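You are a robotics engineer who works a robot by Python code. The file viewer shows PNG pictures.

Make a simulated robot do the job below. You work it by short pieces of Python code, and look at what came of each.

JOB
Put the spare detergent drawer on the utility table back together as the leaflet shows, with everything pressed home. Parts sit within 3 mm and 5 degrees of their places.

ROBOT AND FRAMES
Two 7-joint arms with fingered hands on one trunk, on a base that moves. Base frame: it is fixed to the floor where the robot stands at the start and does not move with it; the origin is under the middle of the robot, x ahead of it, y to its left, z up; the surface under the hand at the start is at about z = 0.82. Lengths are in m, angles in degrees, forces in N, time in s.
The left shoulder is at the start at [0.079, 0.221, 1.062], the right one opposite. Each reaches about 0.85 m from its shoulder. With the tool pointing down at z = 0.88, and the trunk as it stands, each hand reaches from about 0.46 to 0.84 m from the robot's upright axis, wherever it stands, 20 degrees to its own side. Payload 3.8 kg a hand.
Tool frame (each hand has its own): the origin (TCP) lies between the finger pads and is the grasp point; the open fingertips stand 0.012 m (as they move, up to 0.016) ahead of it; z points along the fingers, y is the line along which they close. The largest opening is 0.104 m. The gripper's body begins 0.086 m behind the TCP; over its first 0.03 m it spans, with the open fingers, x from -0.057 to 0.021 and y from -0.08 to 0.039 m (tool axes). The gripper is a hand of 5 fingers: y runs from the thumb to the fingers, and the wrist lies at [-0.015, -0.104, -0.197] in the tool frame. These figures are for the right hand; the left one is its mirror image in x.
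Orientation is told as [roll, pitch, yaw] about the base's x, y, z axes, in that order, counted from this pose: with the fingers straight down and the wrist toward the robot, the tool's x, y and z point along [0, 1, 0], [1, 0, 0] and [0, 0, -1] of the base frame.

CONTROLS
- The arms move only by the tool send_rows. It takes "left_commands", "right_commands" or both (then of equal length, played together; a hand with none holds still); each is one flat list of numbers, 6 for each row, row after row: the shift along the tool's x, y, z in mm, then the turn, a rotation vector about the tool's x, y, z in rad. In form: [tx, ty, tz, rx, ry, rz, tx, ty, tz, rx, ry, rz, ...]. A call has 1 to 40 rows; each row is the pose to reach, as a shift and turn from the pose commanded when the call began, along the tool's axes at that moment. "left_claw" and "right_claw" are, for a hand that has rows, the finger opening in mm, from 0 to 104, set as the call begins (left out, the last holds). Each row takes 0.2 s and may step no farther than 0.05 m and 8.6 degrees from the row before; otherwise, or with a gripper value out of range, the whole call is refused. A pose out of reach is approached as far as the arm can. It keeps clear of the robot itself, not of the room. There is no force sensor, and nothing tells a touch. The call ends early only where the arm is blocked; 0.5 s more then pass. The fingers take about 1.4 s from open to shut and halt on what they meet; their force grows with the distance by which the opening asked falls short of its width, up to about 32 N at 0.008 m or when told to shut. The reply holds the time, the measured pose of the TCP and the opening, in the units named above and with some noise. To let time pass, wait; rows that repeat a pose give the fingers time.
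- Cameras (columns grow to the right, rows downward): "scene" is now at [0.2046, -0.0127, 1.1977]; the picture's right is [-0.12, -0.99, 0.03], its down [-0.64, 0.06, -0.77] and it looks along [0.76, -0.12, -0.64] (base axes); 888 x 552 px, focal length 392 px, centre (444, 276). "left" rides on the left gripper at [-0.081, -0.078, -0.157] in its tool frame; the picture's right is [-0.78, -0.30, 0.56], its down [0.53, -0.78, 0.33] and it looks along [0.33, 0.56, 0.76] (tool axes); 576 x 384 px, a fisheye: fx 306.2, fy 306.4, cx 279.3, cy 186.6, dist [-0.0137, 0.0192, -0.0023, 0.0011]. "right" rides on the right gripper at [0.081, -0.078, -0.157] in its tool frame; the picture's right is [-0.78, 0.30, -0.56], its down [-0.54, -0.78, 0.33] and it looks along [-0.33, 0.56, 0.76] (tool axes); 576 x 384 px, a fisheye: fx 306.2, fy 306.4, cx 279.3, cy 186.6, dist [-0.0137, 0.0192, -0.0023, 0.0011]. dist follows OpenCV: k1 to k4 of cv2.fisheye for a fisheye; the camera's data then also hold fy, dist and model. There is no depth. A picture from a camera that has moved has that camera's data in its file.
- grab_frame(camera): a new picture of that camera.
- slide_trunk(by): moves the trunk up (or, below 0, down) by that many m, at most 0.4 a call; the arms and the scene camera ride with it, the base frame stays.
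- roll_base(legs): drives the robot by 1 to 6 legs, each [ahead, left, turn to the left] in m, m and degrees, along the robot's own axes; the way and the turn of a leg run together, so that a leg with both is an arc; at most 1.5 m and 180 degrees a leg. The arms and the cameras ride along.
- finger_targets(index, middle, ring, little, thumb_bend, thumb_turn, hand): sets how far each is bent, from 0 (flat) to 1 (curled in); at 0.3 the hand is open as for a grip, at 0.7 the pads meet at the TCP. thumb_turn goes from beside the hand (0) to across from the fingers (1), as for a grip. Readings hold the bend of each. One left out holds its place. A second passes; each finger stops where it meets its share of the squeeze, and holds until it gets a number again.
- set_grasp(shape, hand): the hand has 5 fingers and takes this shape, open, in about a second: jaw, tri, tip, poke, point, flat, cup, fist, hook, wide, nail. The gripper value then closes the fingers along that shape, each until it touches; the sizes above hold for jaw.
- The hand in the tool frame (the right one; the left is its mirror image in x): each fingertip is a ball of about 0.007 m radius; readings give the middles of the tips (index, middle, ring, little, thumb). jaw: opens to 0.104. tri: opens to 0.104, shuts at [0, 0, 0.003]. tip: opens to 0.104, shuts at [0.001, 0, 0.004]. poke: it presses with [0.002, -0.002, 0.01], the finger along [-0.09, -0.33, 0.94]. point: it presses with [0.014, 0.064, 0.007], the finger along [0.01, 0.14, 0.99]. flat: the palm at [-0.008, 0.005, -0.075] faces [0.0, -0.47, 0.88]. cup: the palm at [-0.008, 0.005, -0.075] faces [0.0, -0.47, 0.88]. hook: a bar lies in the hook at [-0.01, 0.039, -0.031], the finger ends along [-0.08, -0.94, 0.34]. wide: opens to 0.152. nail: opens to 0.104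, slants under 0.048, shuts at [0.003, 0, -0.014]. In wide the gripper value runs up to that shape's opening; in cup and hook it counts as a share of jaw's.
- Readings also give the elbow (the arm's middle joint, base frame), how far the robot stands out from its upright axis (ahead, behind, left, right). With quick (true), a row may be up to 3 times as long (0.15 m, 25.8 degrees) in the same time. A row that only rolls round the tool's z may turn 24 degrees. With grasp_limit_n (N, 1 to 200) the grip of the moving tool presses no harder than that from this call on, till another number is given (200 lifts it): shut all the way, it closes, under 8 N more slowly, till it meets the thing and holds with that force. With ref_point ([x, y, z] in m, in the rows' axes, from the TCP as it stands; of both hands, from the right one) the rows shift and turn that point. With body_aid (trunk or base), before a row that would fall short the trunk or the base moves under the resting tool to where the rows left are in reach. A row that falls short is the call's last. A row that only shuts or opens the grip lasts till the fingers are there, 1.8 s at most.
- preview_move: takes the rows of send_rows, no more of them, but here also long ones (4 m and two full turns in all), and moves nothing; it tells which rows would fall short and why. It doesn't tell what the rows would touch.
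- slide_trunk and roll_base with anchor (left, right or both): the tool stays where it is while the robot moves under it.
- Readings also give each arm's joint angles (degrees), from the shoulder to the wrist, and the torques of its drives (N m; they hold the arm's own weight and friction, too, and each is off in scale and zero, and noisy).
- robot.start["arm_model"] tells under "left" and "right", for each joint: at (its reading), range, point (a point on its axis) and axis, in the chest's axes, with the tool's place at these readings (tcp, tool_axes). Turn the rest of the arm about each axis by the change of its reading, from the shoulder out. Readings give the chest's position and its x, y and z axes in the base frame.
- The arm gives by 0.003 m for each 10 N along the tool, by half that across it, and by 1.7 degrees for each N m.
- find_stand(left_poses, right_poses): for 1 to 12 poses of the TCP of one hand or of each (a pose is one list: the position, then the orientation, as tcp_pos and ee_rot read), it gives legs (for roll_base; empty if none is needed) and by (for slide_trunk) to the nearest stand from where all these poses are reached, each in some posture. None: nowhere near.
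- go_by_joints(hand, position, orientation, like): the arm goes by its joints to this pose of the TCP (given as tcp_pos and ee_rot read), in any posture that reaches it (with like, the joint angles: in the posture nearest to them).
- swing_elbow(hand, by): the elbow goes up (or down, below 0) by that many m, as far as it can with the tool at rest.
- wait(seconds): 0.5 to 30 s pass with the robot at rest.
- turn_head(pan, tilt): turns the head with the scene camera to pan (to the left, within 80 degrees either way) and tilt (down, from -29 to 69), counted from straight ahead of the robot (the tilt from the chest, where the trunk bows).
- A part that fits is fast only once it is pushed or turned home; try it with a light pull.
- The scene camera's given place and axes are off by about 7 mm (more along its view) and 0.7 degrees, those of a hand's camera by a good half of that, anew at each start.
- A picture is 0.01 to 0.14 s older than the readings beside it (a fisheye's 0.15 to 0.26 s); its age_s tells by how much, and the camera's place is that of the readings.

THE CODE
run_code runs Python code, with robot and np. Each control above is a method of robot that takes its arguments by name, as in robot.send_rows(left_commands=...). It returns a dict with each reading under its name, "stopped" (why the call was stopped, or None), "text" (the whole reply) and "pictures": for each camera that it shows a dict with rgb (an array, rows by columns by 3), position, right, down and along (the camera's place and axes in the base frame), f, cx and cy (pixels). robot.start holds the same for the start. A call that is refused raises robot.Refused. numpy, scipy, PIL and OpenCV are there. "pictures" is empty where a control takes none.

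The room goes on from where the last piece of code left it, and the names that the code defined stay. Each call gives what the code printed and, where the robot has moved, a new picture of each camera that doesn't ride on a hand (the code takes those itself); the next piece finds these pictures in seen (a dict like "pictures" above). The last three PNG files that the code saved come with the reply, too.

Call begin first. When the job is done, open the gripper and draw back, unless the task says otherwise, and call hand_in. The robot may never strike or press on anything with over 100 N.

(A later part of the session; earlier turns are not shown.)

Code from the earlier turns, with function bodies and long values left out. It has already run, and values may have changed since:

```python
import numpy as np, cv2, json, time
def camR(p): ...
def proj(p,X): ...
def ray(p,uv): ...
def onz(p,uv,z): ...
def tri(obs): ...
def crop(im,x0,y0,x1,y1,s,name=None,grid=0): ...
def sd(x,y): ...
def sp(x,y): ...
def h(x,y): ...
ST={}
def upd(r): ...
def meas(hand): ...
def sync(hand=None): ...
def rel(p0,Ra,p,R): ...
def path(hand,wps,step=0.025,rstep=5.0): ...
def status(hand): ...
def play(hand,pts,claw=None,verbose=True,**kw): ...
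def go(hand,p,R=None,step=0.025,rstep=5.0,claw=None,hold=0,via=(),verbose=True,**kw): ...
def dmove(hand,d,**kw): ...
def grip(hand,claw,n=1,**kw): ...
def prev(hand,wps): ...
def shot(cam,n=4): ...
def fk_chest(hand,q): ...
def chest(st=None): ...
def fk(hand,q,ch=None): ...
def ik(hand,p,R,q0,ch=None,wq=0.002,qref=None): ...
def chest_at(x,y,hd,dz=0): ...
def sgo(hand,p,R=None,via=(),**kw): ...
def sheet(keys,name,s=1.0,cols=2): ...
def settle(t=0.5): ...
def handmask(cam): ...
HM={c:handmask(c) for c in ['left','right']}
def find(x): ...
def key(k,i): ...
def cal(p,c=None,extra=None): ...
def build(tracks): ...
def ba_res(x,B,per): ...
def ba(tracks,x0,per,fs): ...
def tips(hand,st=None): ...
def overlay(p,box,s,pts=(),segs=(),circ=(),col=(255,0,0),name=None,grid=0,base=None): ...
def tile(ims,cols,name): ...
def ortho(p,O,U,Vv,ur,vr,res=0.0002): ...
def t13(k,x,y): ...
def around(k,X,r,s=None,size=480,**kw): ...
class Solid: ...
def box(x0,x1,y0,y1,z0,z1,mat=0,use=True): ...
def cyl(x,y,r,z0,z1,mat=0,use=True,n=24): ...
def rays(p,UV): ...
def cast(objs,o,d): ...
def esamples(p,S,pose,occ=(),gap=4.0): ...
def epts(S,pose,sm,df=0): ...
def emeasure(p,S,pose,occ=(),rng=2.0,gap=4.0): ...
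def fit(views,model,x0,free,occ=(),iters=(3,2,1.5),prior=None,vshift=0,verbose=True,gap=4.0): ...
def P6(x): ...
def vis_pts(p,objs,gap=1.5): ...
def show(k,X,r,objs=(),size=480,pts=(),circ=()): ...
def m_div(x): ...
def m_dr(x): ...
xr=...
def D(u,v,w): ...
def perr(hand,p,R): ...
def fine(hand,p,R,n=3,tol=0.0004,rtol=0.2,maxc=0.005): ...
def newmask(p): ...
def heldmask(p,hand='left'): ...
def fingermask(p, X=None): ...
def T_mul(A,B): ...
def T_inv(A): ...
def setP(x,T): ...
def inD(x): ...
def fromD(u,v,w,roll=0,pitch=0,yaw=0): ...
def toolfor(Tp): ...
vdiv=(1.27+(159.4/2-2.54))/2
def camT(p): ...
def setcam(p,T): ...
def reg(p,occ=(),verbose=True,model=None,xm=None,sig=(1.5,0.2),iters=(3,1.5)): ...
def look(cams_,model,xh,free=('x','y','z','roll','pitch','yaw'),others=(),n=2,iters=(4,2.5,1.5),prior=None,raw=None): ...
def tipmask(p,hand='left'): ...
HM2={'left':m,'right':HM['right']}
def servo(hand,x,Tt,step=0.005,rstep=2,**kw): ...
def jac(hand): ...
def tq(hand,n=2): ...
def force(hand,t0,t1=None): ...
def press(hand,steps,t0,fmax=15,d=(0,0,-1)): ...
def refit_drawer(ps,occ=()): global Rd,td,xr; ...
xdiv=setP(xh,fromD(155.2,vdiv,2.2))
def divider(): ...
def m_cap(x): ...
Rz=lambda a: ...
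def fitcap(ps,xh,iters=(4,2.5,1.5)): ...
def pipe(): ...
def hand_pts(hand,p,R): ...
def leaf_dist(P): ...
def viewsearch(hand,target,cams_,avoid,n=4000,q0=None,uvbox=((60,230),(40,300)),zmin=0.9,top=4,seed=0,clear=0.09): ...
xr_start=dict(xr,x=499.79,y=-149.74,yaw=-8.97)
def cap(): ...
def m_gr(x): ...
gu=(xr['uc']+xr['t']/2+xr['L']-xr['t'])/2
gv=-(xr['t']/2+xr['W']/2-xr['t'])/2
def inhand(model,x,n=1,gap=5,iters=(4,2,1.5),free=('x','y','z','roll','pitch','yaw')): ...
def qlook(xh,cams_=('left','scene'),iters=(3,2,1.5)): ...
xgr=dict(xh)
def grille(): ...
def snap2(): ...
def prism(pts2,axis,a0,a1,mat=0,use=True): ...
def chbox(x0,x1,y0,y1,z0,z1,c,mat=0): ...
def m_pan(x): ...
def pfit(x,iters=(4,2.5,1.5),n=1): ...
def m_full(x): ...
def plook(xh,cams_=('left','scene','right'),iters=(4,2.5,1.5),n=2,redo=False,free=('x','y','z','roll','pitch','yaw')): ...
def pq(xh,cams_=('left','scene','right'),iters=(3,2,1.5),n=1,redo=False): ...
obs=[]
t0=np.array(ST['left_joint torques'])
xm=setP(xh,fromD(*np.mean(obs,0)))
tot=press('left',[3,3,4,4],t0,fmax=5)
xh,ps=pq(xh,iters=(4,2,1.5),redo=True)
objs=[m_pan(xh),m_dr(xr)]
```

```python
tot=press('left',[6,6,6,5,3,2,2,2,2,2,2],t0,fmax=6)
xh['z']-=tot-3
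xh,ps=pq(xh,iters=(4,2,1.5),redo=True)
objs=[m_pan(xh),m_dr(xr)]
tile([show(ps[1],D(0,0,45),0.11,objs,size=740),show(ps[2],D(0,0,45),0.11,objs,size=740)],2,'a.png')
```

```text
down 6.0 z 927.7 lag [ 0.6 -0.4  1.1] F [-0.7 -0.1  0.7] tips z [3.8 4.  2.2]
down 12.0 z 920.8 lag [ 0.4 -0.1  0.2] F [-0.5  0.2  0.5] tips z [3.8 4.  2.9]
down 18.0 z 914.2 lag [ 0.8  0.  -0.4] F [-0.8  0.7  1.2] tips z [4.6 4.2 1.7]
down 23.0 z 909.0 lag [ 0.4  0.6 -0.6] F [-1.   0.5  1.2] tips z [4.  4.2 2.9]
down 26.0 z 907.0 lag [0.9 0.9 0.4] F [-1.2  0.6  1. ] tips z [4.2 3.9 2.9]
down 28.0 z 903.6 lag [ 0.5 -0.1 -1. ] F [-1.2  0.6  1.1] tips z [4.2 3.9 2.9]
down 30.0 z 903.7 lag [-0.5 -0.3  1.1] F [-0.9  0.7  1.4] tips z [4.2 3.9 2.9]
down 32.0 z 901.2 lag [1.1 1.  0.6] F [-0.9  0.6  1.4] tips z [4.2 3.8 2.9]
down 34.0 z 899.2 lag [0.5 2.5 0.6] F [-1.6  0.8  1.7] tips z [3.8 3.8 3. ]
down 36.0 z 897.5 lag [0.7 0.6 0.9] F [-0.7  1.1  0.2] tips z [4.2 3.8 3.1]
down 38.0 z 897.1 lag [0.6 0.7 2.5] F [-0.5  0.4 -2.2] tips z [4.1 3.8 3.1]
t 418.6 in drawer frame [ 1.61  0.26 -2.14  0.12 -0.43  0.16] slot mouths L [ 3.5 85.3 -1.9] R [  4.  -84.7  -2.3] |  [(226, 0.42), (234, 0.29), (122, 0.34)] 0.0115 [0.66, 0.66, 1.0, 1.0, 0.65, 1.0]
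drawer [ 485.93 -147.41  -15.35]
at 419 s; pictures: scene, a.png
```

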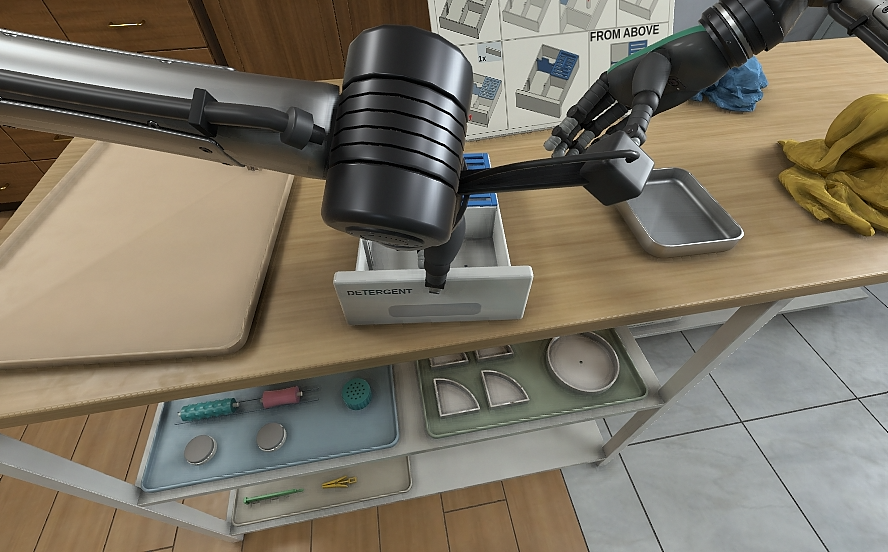

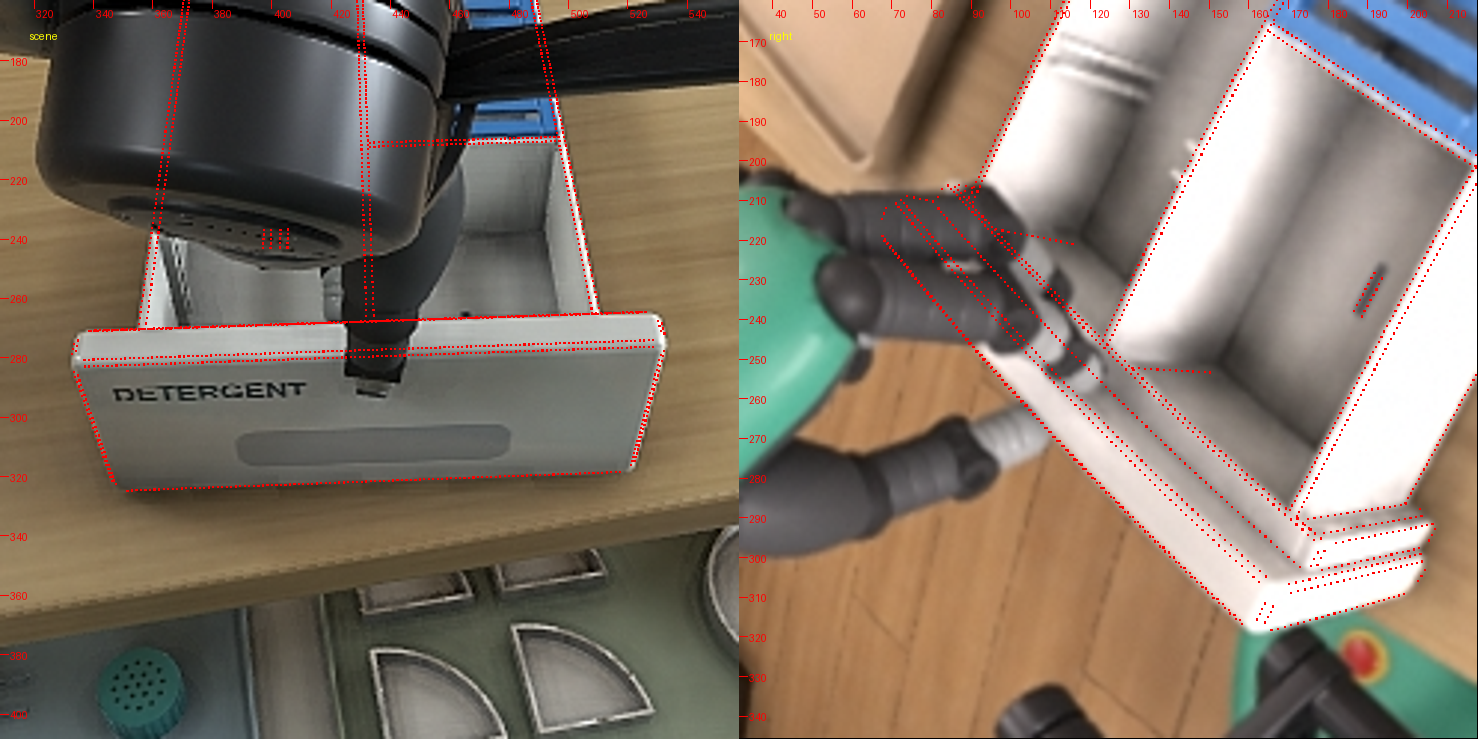

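```python
tot=press('left',[2,2,2,2,2,2,2],t0,fmax=19)
xh,ps=pq(xh,iters=(3,2,1.5),redo=True)
tile([show(ps[1],D(0,0,45),0.11,[],size=740),show(ps[2],D(0,0,45),0.11,[],size=740)],2,'a.png')
```

```text
down 2.0 z 896.9 lag [-0.6  0.6  4.3] F [ 0.2 -0.2 -6.6] tips z [3.8 3.8 3.1]
down 4.0 z 896.5 lag [0.5 0.8 5.9] F [ 0.1  0.6 -9. ] tips z [3.5 2.5 2.8]
down 6.0 z 896.0 lag [0.4 0.4 7.4] F [ -0.   -0.9 -12.1] tips z [3.8 2.9 2. ]
down 8.0 z 895.4 lag [-1.6  0.1  8.8] F [ -0.1  -0.7 -14.1] tips z [2.9 3.  2. ]
down 10.0 z 895.1 lag [-1.5  0.1 10.5] F [ -0.9  -1.7 -17.6] tips z [2.9 3.  2. ]
down 12.0 z 893.4 lag [-0.5 -1.1 10.8] F [ -0.5  -0.2 -19.4] tips z [2.9 3.  2.1]
t 425.5 in drawer frame [-0.38  0.33 -1.55 -0.06 -0.79  0.06] slot mouths L [ 1.6 85.3 -1.6] R [  1.8 -84.7  -1.4] |  [(206, 0.33), (229, 0.23), (115, 0.31)] 0.0135 [0.67, 0.67, 1.0, 1.0, 0.65, 1.0]
drawer [ 487.08 -148.55  -15.28]
at 425 s; pictures: scene, a.png
```

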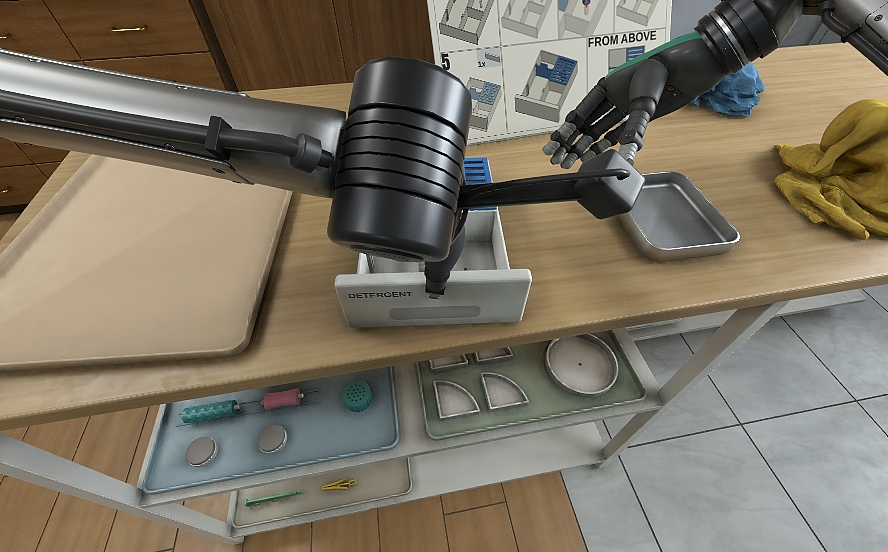

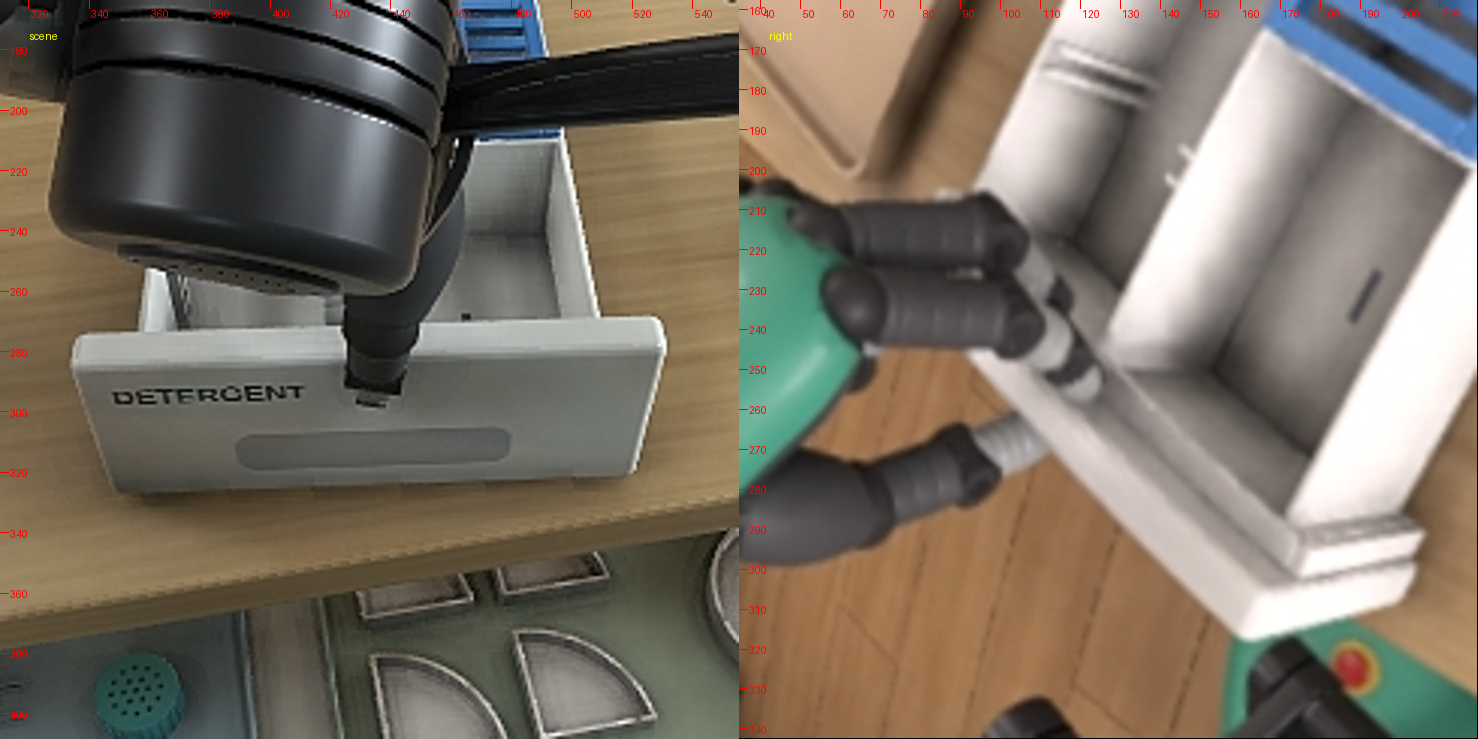

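```python
def ease(t0,thr=0.3):
    for i in range(12):
        f=force('left',t0)
        if f[2]>thr: break
        press('left',[min(5,max(1.0,(thr-f[2])/2.2))],t0,fmax=60,d=(0,0,1))
ease(t0,-0.8)
def snap3():
    raw=[cal(shot(c,2)) for c in ['left','scene','right']]
    for p in raw: p['mask']=HM2['left'] if p['cam']=='left' else (tipmask(p)|(HM['right'] if p['cam']=='right' else 0)).astype(np.uint8)
    return raw
u0=snap3()
press('left',[2,2],t0,fmax=60,d=(0,0,1))
u1=snap3()
for raw in (u0,u1):
    xt=fit(raw[2:],m_dr,xr,['z','pitch'],occ=[grille(),divider(),m_pan(xh)],iters=(4,2,1.5),gap=5)
    x2=fit(raw[2:],m_pan,xh,['z'],occ=[m_dr(xt)],iters=(4,2,1.5),gap=5)
d=np.stack([cv2.cvtColor(u0[2]['rgb'],cv2.COLOR_RGB2GRAY),cv2.cvtColor(u1[2]['rgb'],cv2.COLOR_RGB2GRAY),cv2.cvtColor(u1[2]['rgb'],cv2.COLOR_RGB2GRAY)],-1)
crop(d,40,90,300,340,4,'a.png')
```

```text
down 5.0 z 893.3 lag [-0.7 -0.5  5.7] F [ -1.2  -0.8 -12.5] tips z [3.9 3.  2.7]
down 5.0 z 893.6 lag [0.1 0.7 1. ] F [-0.8 -0.  -3.4] tips z [3.9 3.  2.7]
down 1.2 z 893.8 lag [ 0.   0.9 -0. ] F [-1.   0.7 -0.1] tips z [4.5 3.  2.7]
down 2.0 z 894.7 lag [ 0.3  0.4 -1.1] F [-1.1  0.5  2. ] tips z [3.8 4.3 2.7]
down 4.0 z 897.4 lag [ 0.2  0.7 -0.4] F [-1.5  0.8  2.8] tips z [3.8 4.3 2.7]
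z=822.51(0.15) pitch=-0.18(0.08)
  views n/med: [(260, 0.24)]  
z=823.78(0.18)
  views n/med: [(89, 0.35)]  
z=824.08(0.16) pitch=0.20(0.09)
  views n/med: [(246, 0.28)]  
z=824.93(0.17)
  views n/med: [(88, 0.39)]
at 431 s; pictures: scene, a.png
```

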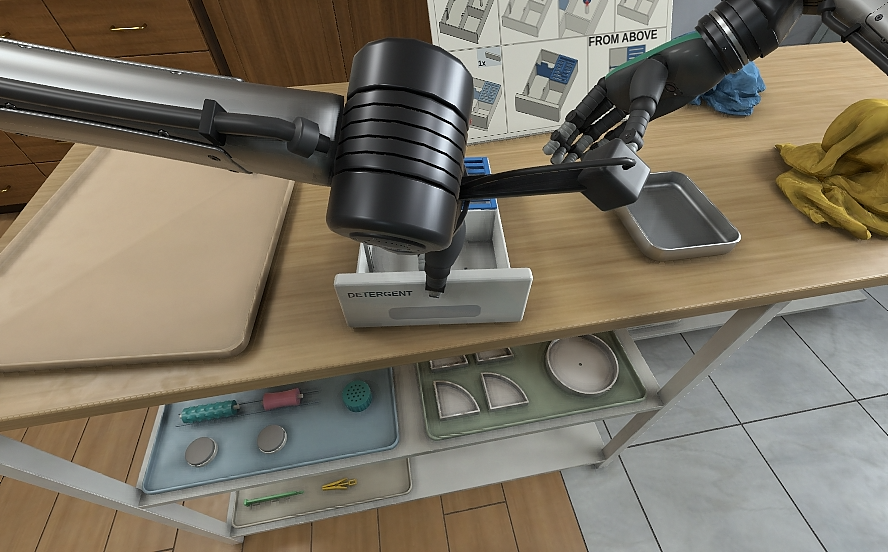

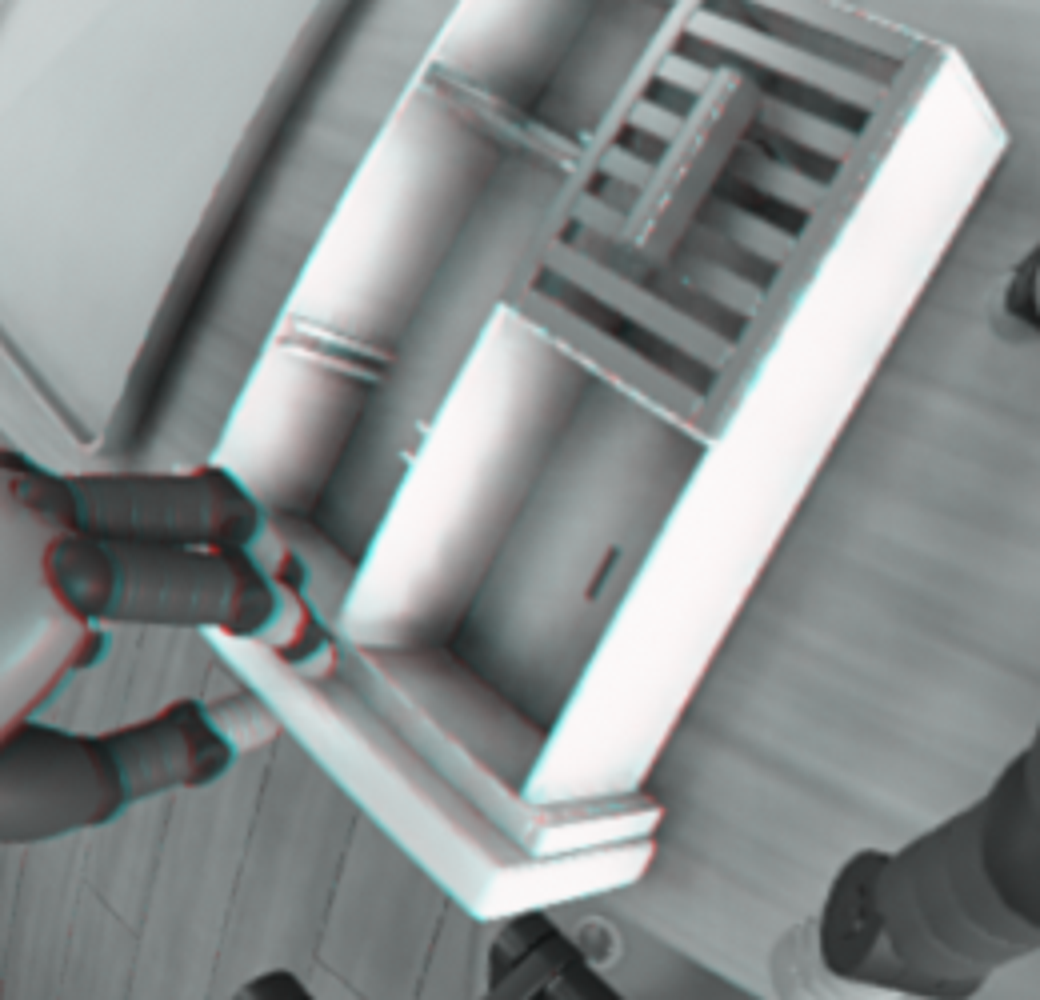

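```python
press('left',[2,2,2,2],t0,fmax=7)
press('left',[2.5],t0,fmax=60,d=(0,0,1))
grip('left',36); settle()
dmove('left',[0,0,0.012],step=0.004,verbose=False); dmove('left',[0,0,0.06],step=0.012); settle()
r=sgo('left',[0.60,0.0,1.0],[0,0,-40],step=0.02); 
upd(robot.turn_head(pan=4,tilt=32)); settle()
raw=[cal(shot(c,2)) for c in ['left','scene','right']]
tile([show(p,D(100,0,45),0.15,[],size=740) for p in raw],2,'a.png')
```

```text
down 2.0 z 896.3 lag [-0.6  0.2  0.5] F [-2.   0.7  3.1] tips z [3.8 4.3 2.7]
down 4.0 z 893.2 lag [-0.7 -0.7 -0.6] F [-1.5  1.2 -1.5] tips z [4.4 3.2 2.7]
down 6.0 z 893.4 lag [-1.2  0.1  1.6] F [-0.5  0.4 -4.7] tips z [4.4 3.2 2.7]
down 8.0 z 893.1 lag [-1.1  0.3  3.3] F [-0.3  1.6 -7.2] tips z [4.4 3.2 2.7]
down 2.5 z 893.9 lag [-1.2  0.3  1.6] F [-1.5  1.2 -1.2] tips z [4.4 3.2 2.7]
left pos [ 0.4787 -0.1461  0.8936] rpy [  0.5  -0.3 -14.5] open 0.0339 | err(mm) [0.  0.4 1.3] rot [0.04 0.17 0.1 ] | q [119.1, 34.1, -99.8, 128.5, 62.7, -88.2, 101.2]
left pos [ 0.48   -0.1472  0.9652] rpy [  0.6  -0.3 -14.5] open 0.0339 | err(mm) [ 1.3 -0.7  0.9] rot [0.14 0.14 0.1 ] | q [126.2, 34.7, -92.8, 125.8, 73.9, -91.8, 95.5]
left pos [ 0.5999 -0.0001  1.0012] rpy [ -0.1  -0.2 -39.7] open 0.0339 | err(mm) [-0.1 -0.1  1.2] rot [-0.2  -0.09  0.3 ] | q [121.3, 70.5, -87.0, 118.9, 86.5, -72.1, 31.2]
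at 446 s; pictures: scene, a.png
```

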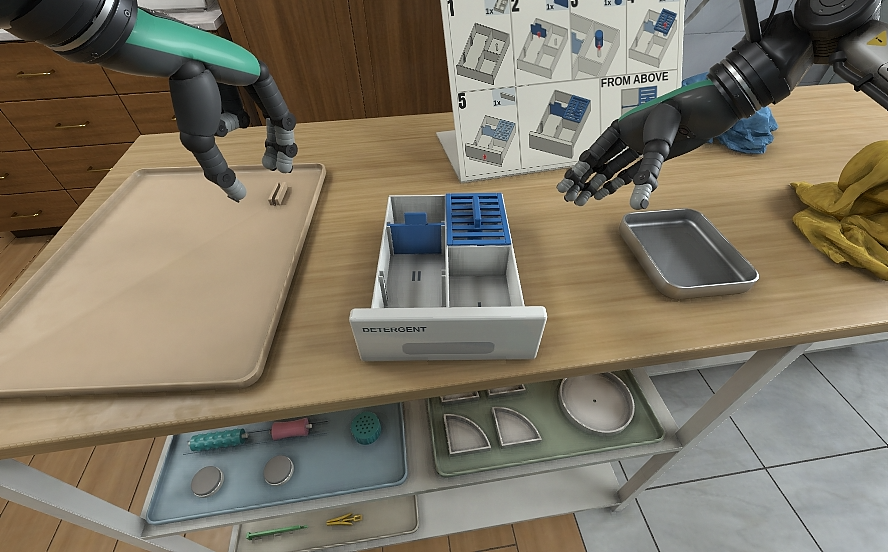

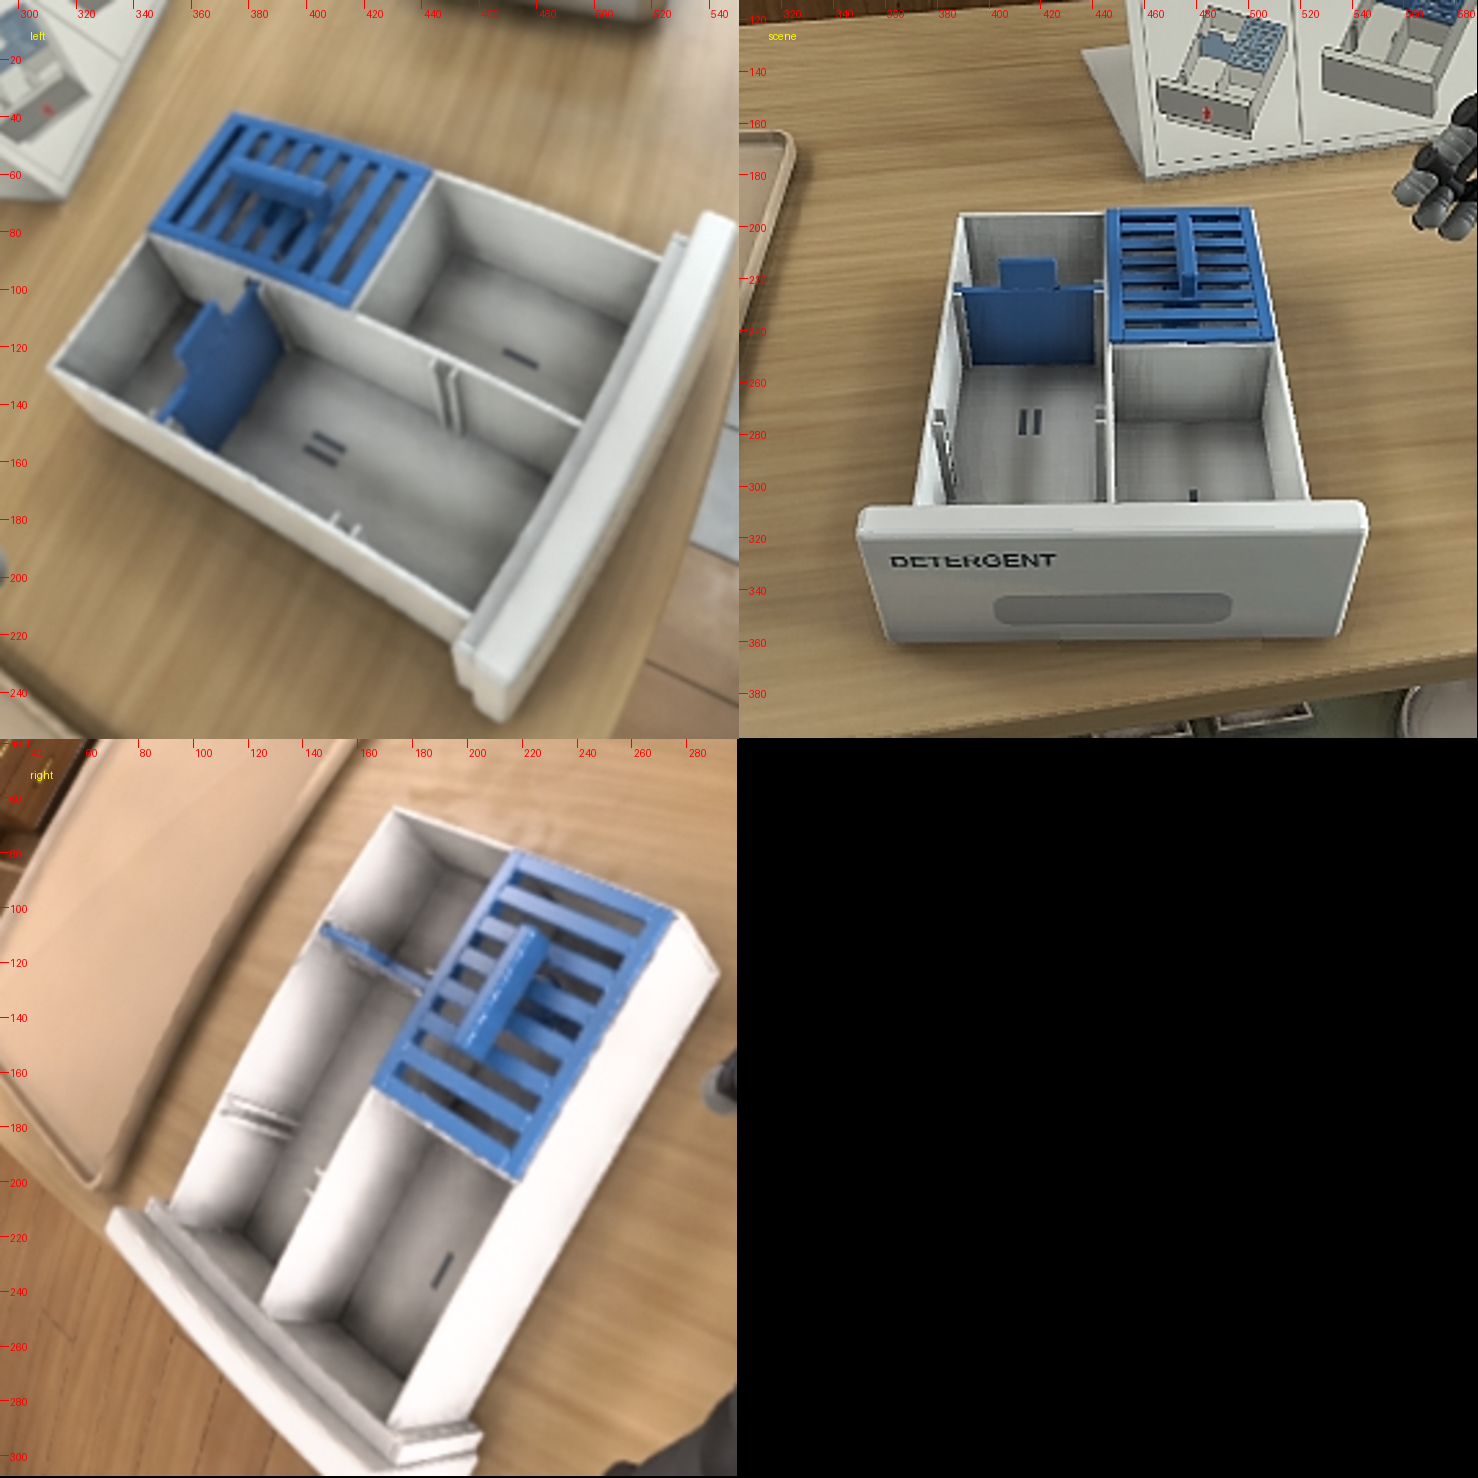

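```python
sgo('right',[0.52,-0.42,1.02],[10,0,-15],step=0.02)
sgo('left',[0.655,-0.13,0.97],[0,0,-40],step=0.02); settle()
raw2=[cal(shot('left',2))]
for p in raw+raw2: p['mask']=HM.get(p['cam'])
pan=setP(xh,fromD(-0.6,0,-1.6))
allp=raw+raw2
refit_drawer(allp,occ=[m_pan(pan),divider(),grille()])
pan=setP(xh,fromD(-0.6,0,-1.6))
ps=[reg(p,[m_pan(pan),divider(),grille()]) for p in allp]
F6=['x','y','z','roll','pitch','yaw']
x=fit(ps,m_pan,pan,F6,occ=[m_dr(xr)],vshift=0.15,verbose=False); print('panel',np.round(inD(x),1))
x=fit(ps,m_gr,setP(xgr,fromD(gu,gv,56.3)),F6,occ=[m_dr(xr)],vshift=0.15,verbose=False); print('grille',np.round(inD(x),1),'wanted',gu,gv)
x=fit(ps,m_div,setP(xdiv,fromD(155.2,vdiv,2.2)),F6,occ=[m_dr(xr),grille()],vshift=0.15,gap=2.5,verbose=False); print('divider',np.round(inD(x),1),'wanted',155.2,vdiv)
print('drawer middle moved',(D(110,0,0)-T_mul(P6(xr_start),(np.array([.11,0,0]),np.eye(3)))[0])*1000,xr['yaw']-xr_start['yaw'])
tile([show(ps[3],D(165,-39,50),0.06,[],size=700),show(ps[3],D(165,-39,50),0.06,[cap()],size=700)],2,'a.png')
```

```text
right pos [ 0.5201 -0.4199  1.0176] rpy [ 10.1   0.  -14.7] open 0.1036 | err(mm) [ 0.1  0.1 -2.4] rot [ 0.1  -0.03  0.3 ] | q [94.4, 57.9, -55.5, 104.2, -104.6, 82.4, -139.5]
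left pos [ 0.6556 -0.1276  0.97  ] rpy [ -0.1  -0.1 -39.7] open 0.0339 | err(mm) [0.6 2.4 0. ] rot [-0.14 -0.01  0.3 ] | q [118.5, 44.5, -92.2, 98.2, 80.0, -66.1, 37.7]
x=484.96(0.26) y=-148.34(0.18) yaw=-15.38(0.03)
  views n/med: [(171, 0.06), (120, 0.11), (192, 0.22), (222, 0.19)] shifts [[-1.4, 0.2], [-0.8, -0.4], [1.1, -0.8], [-0.7, 0.5]]
reg left [ 0.89  0.76  0.08  0.13  0.17 -0.07] 186 0.06
reg scene [-0.55  0.11 -0.46 -0.06  0.19 -0.02] 139 0.1
reg right [-0.43  1.83  1.02  0.14 -0.2   0.06] 210 0.14
reg left [ 0.11  0.69 -0.27  0.2   0.13 -0.08] 238 0.14
panel [-0.3  0.4 -1.1 -0.1 -0.7  0.1]
grille [164.2 -38.8  56.7  -0.1  -0.   -0. ] wanted 163.9990256332381 -39.21529656093244
divider [153.6  38.5   2.7  -0.5   1.    0. ] wanted 155.2 39.214999999999996
drawer middle moved [-17.4211 -10.6147   0.    ] -6.406073610773868
at 451 s; pictures: scene, a.png
```

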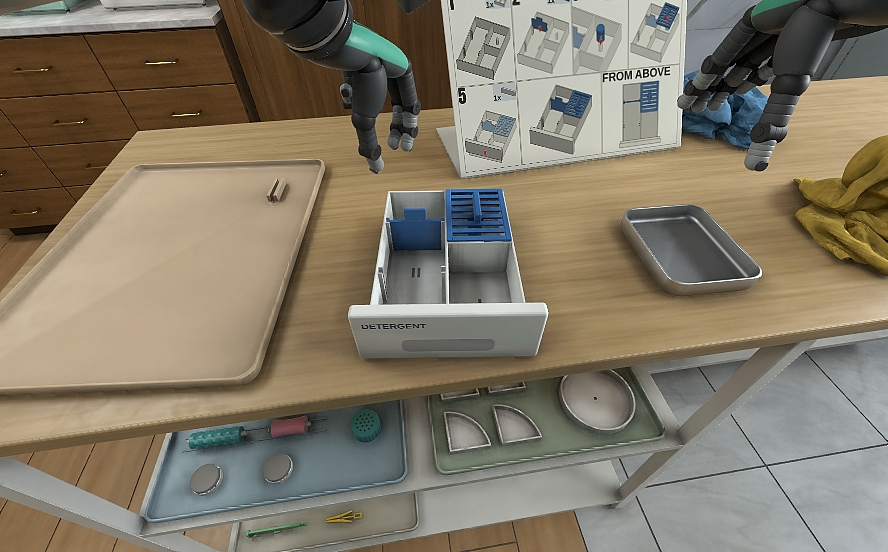

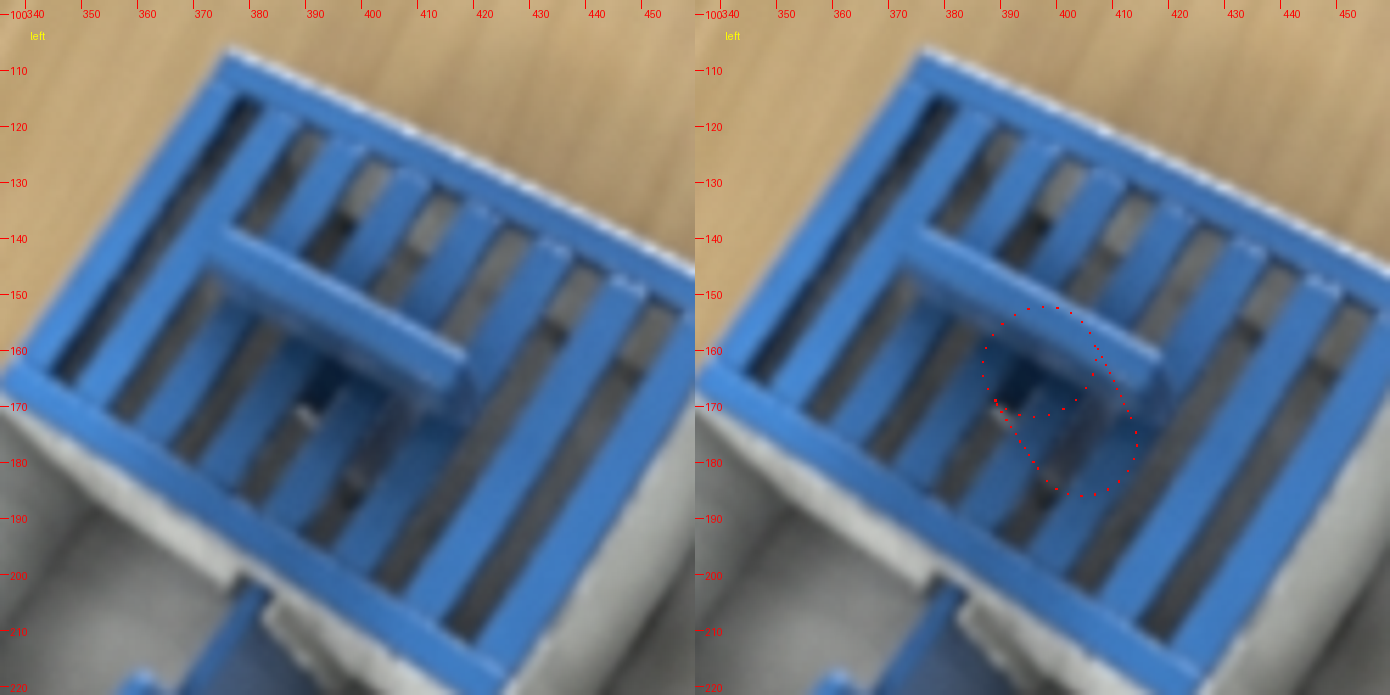

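```python
sgo('left',[0.58,0.12,1.06],[0,0,-40],via=[([0.65,-0.12,1.04],None)],step=0.025)
upd(robot.set_grasp(shape='jaw',hand='left'))
settle(2)
print(ST['left_opening'],ST['right_opening'],ST['left_tcp_pos'],ST['right_tcp_pos'])
b=cal(shot('scene',2)); show(b,D(100,0,45),0.16,[],size=900).save('a.png')
```

```text
left pos [0.5784 0.1217 1.0604] rpy [ -0.1  -0.3 -39.7] open 0.0339 | err(mm) [-1.6  1.7  0.4] rot [-0.27 -0.17  0.3 ] | q [128.8, 87.2, -79.8, 118.3, 99.7, -83.8, 14.5]
0.1029 0.1036 [0.5788, 0.1213, 1.0601] [0.5203, -0.4196, 1.0167]
at 457 s; pictures: scene, a.png
```

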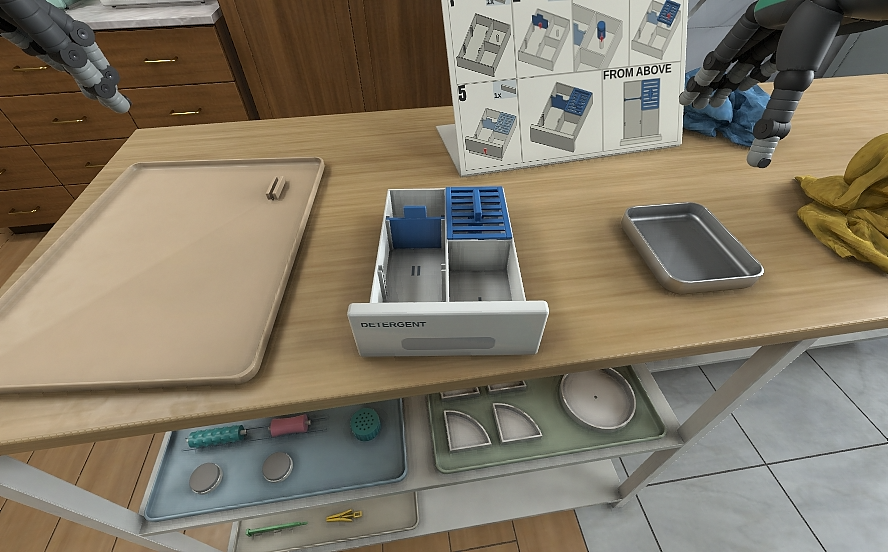

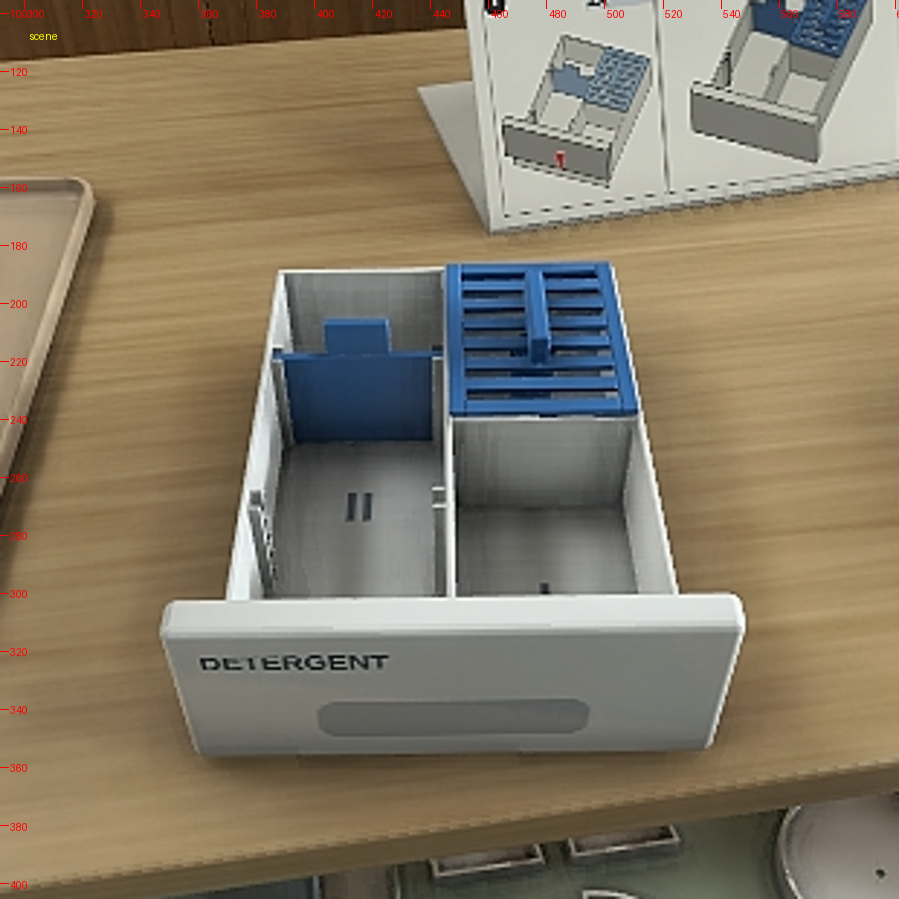

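Request:
hand_in()

```text
Handed in.
```

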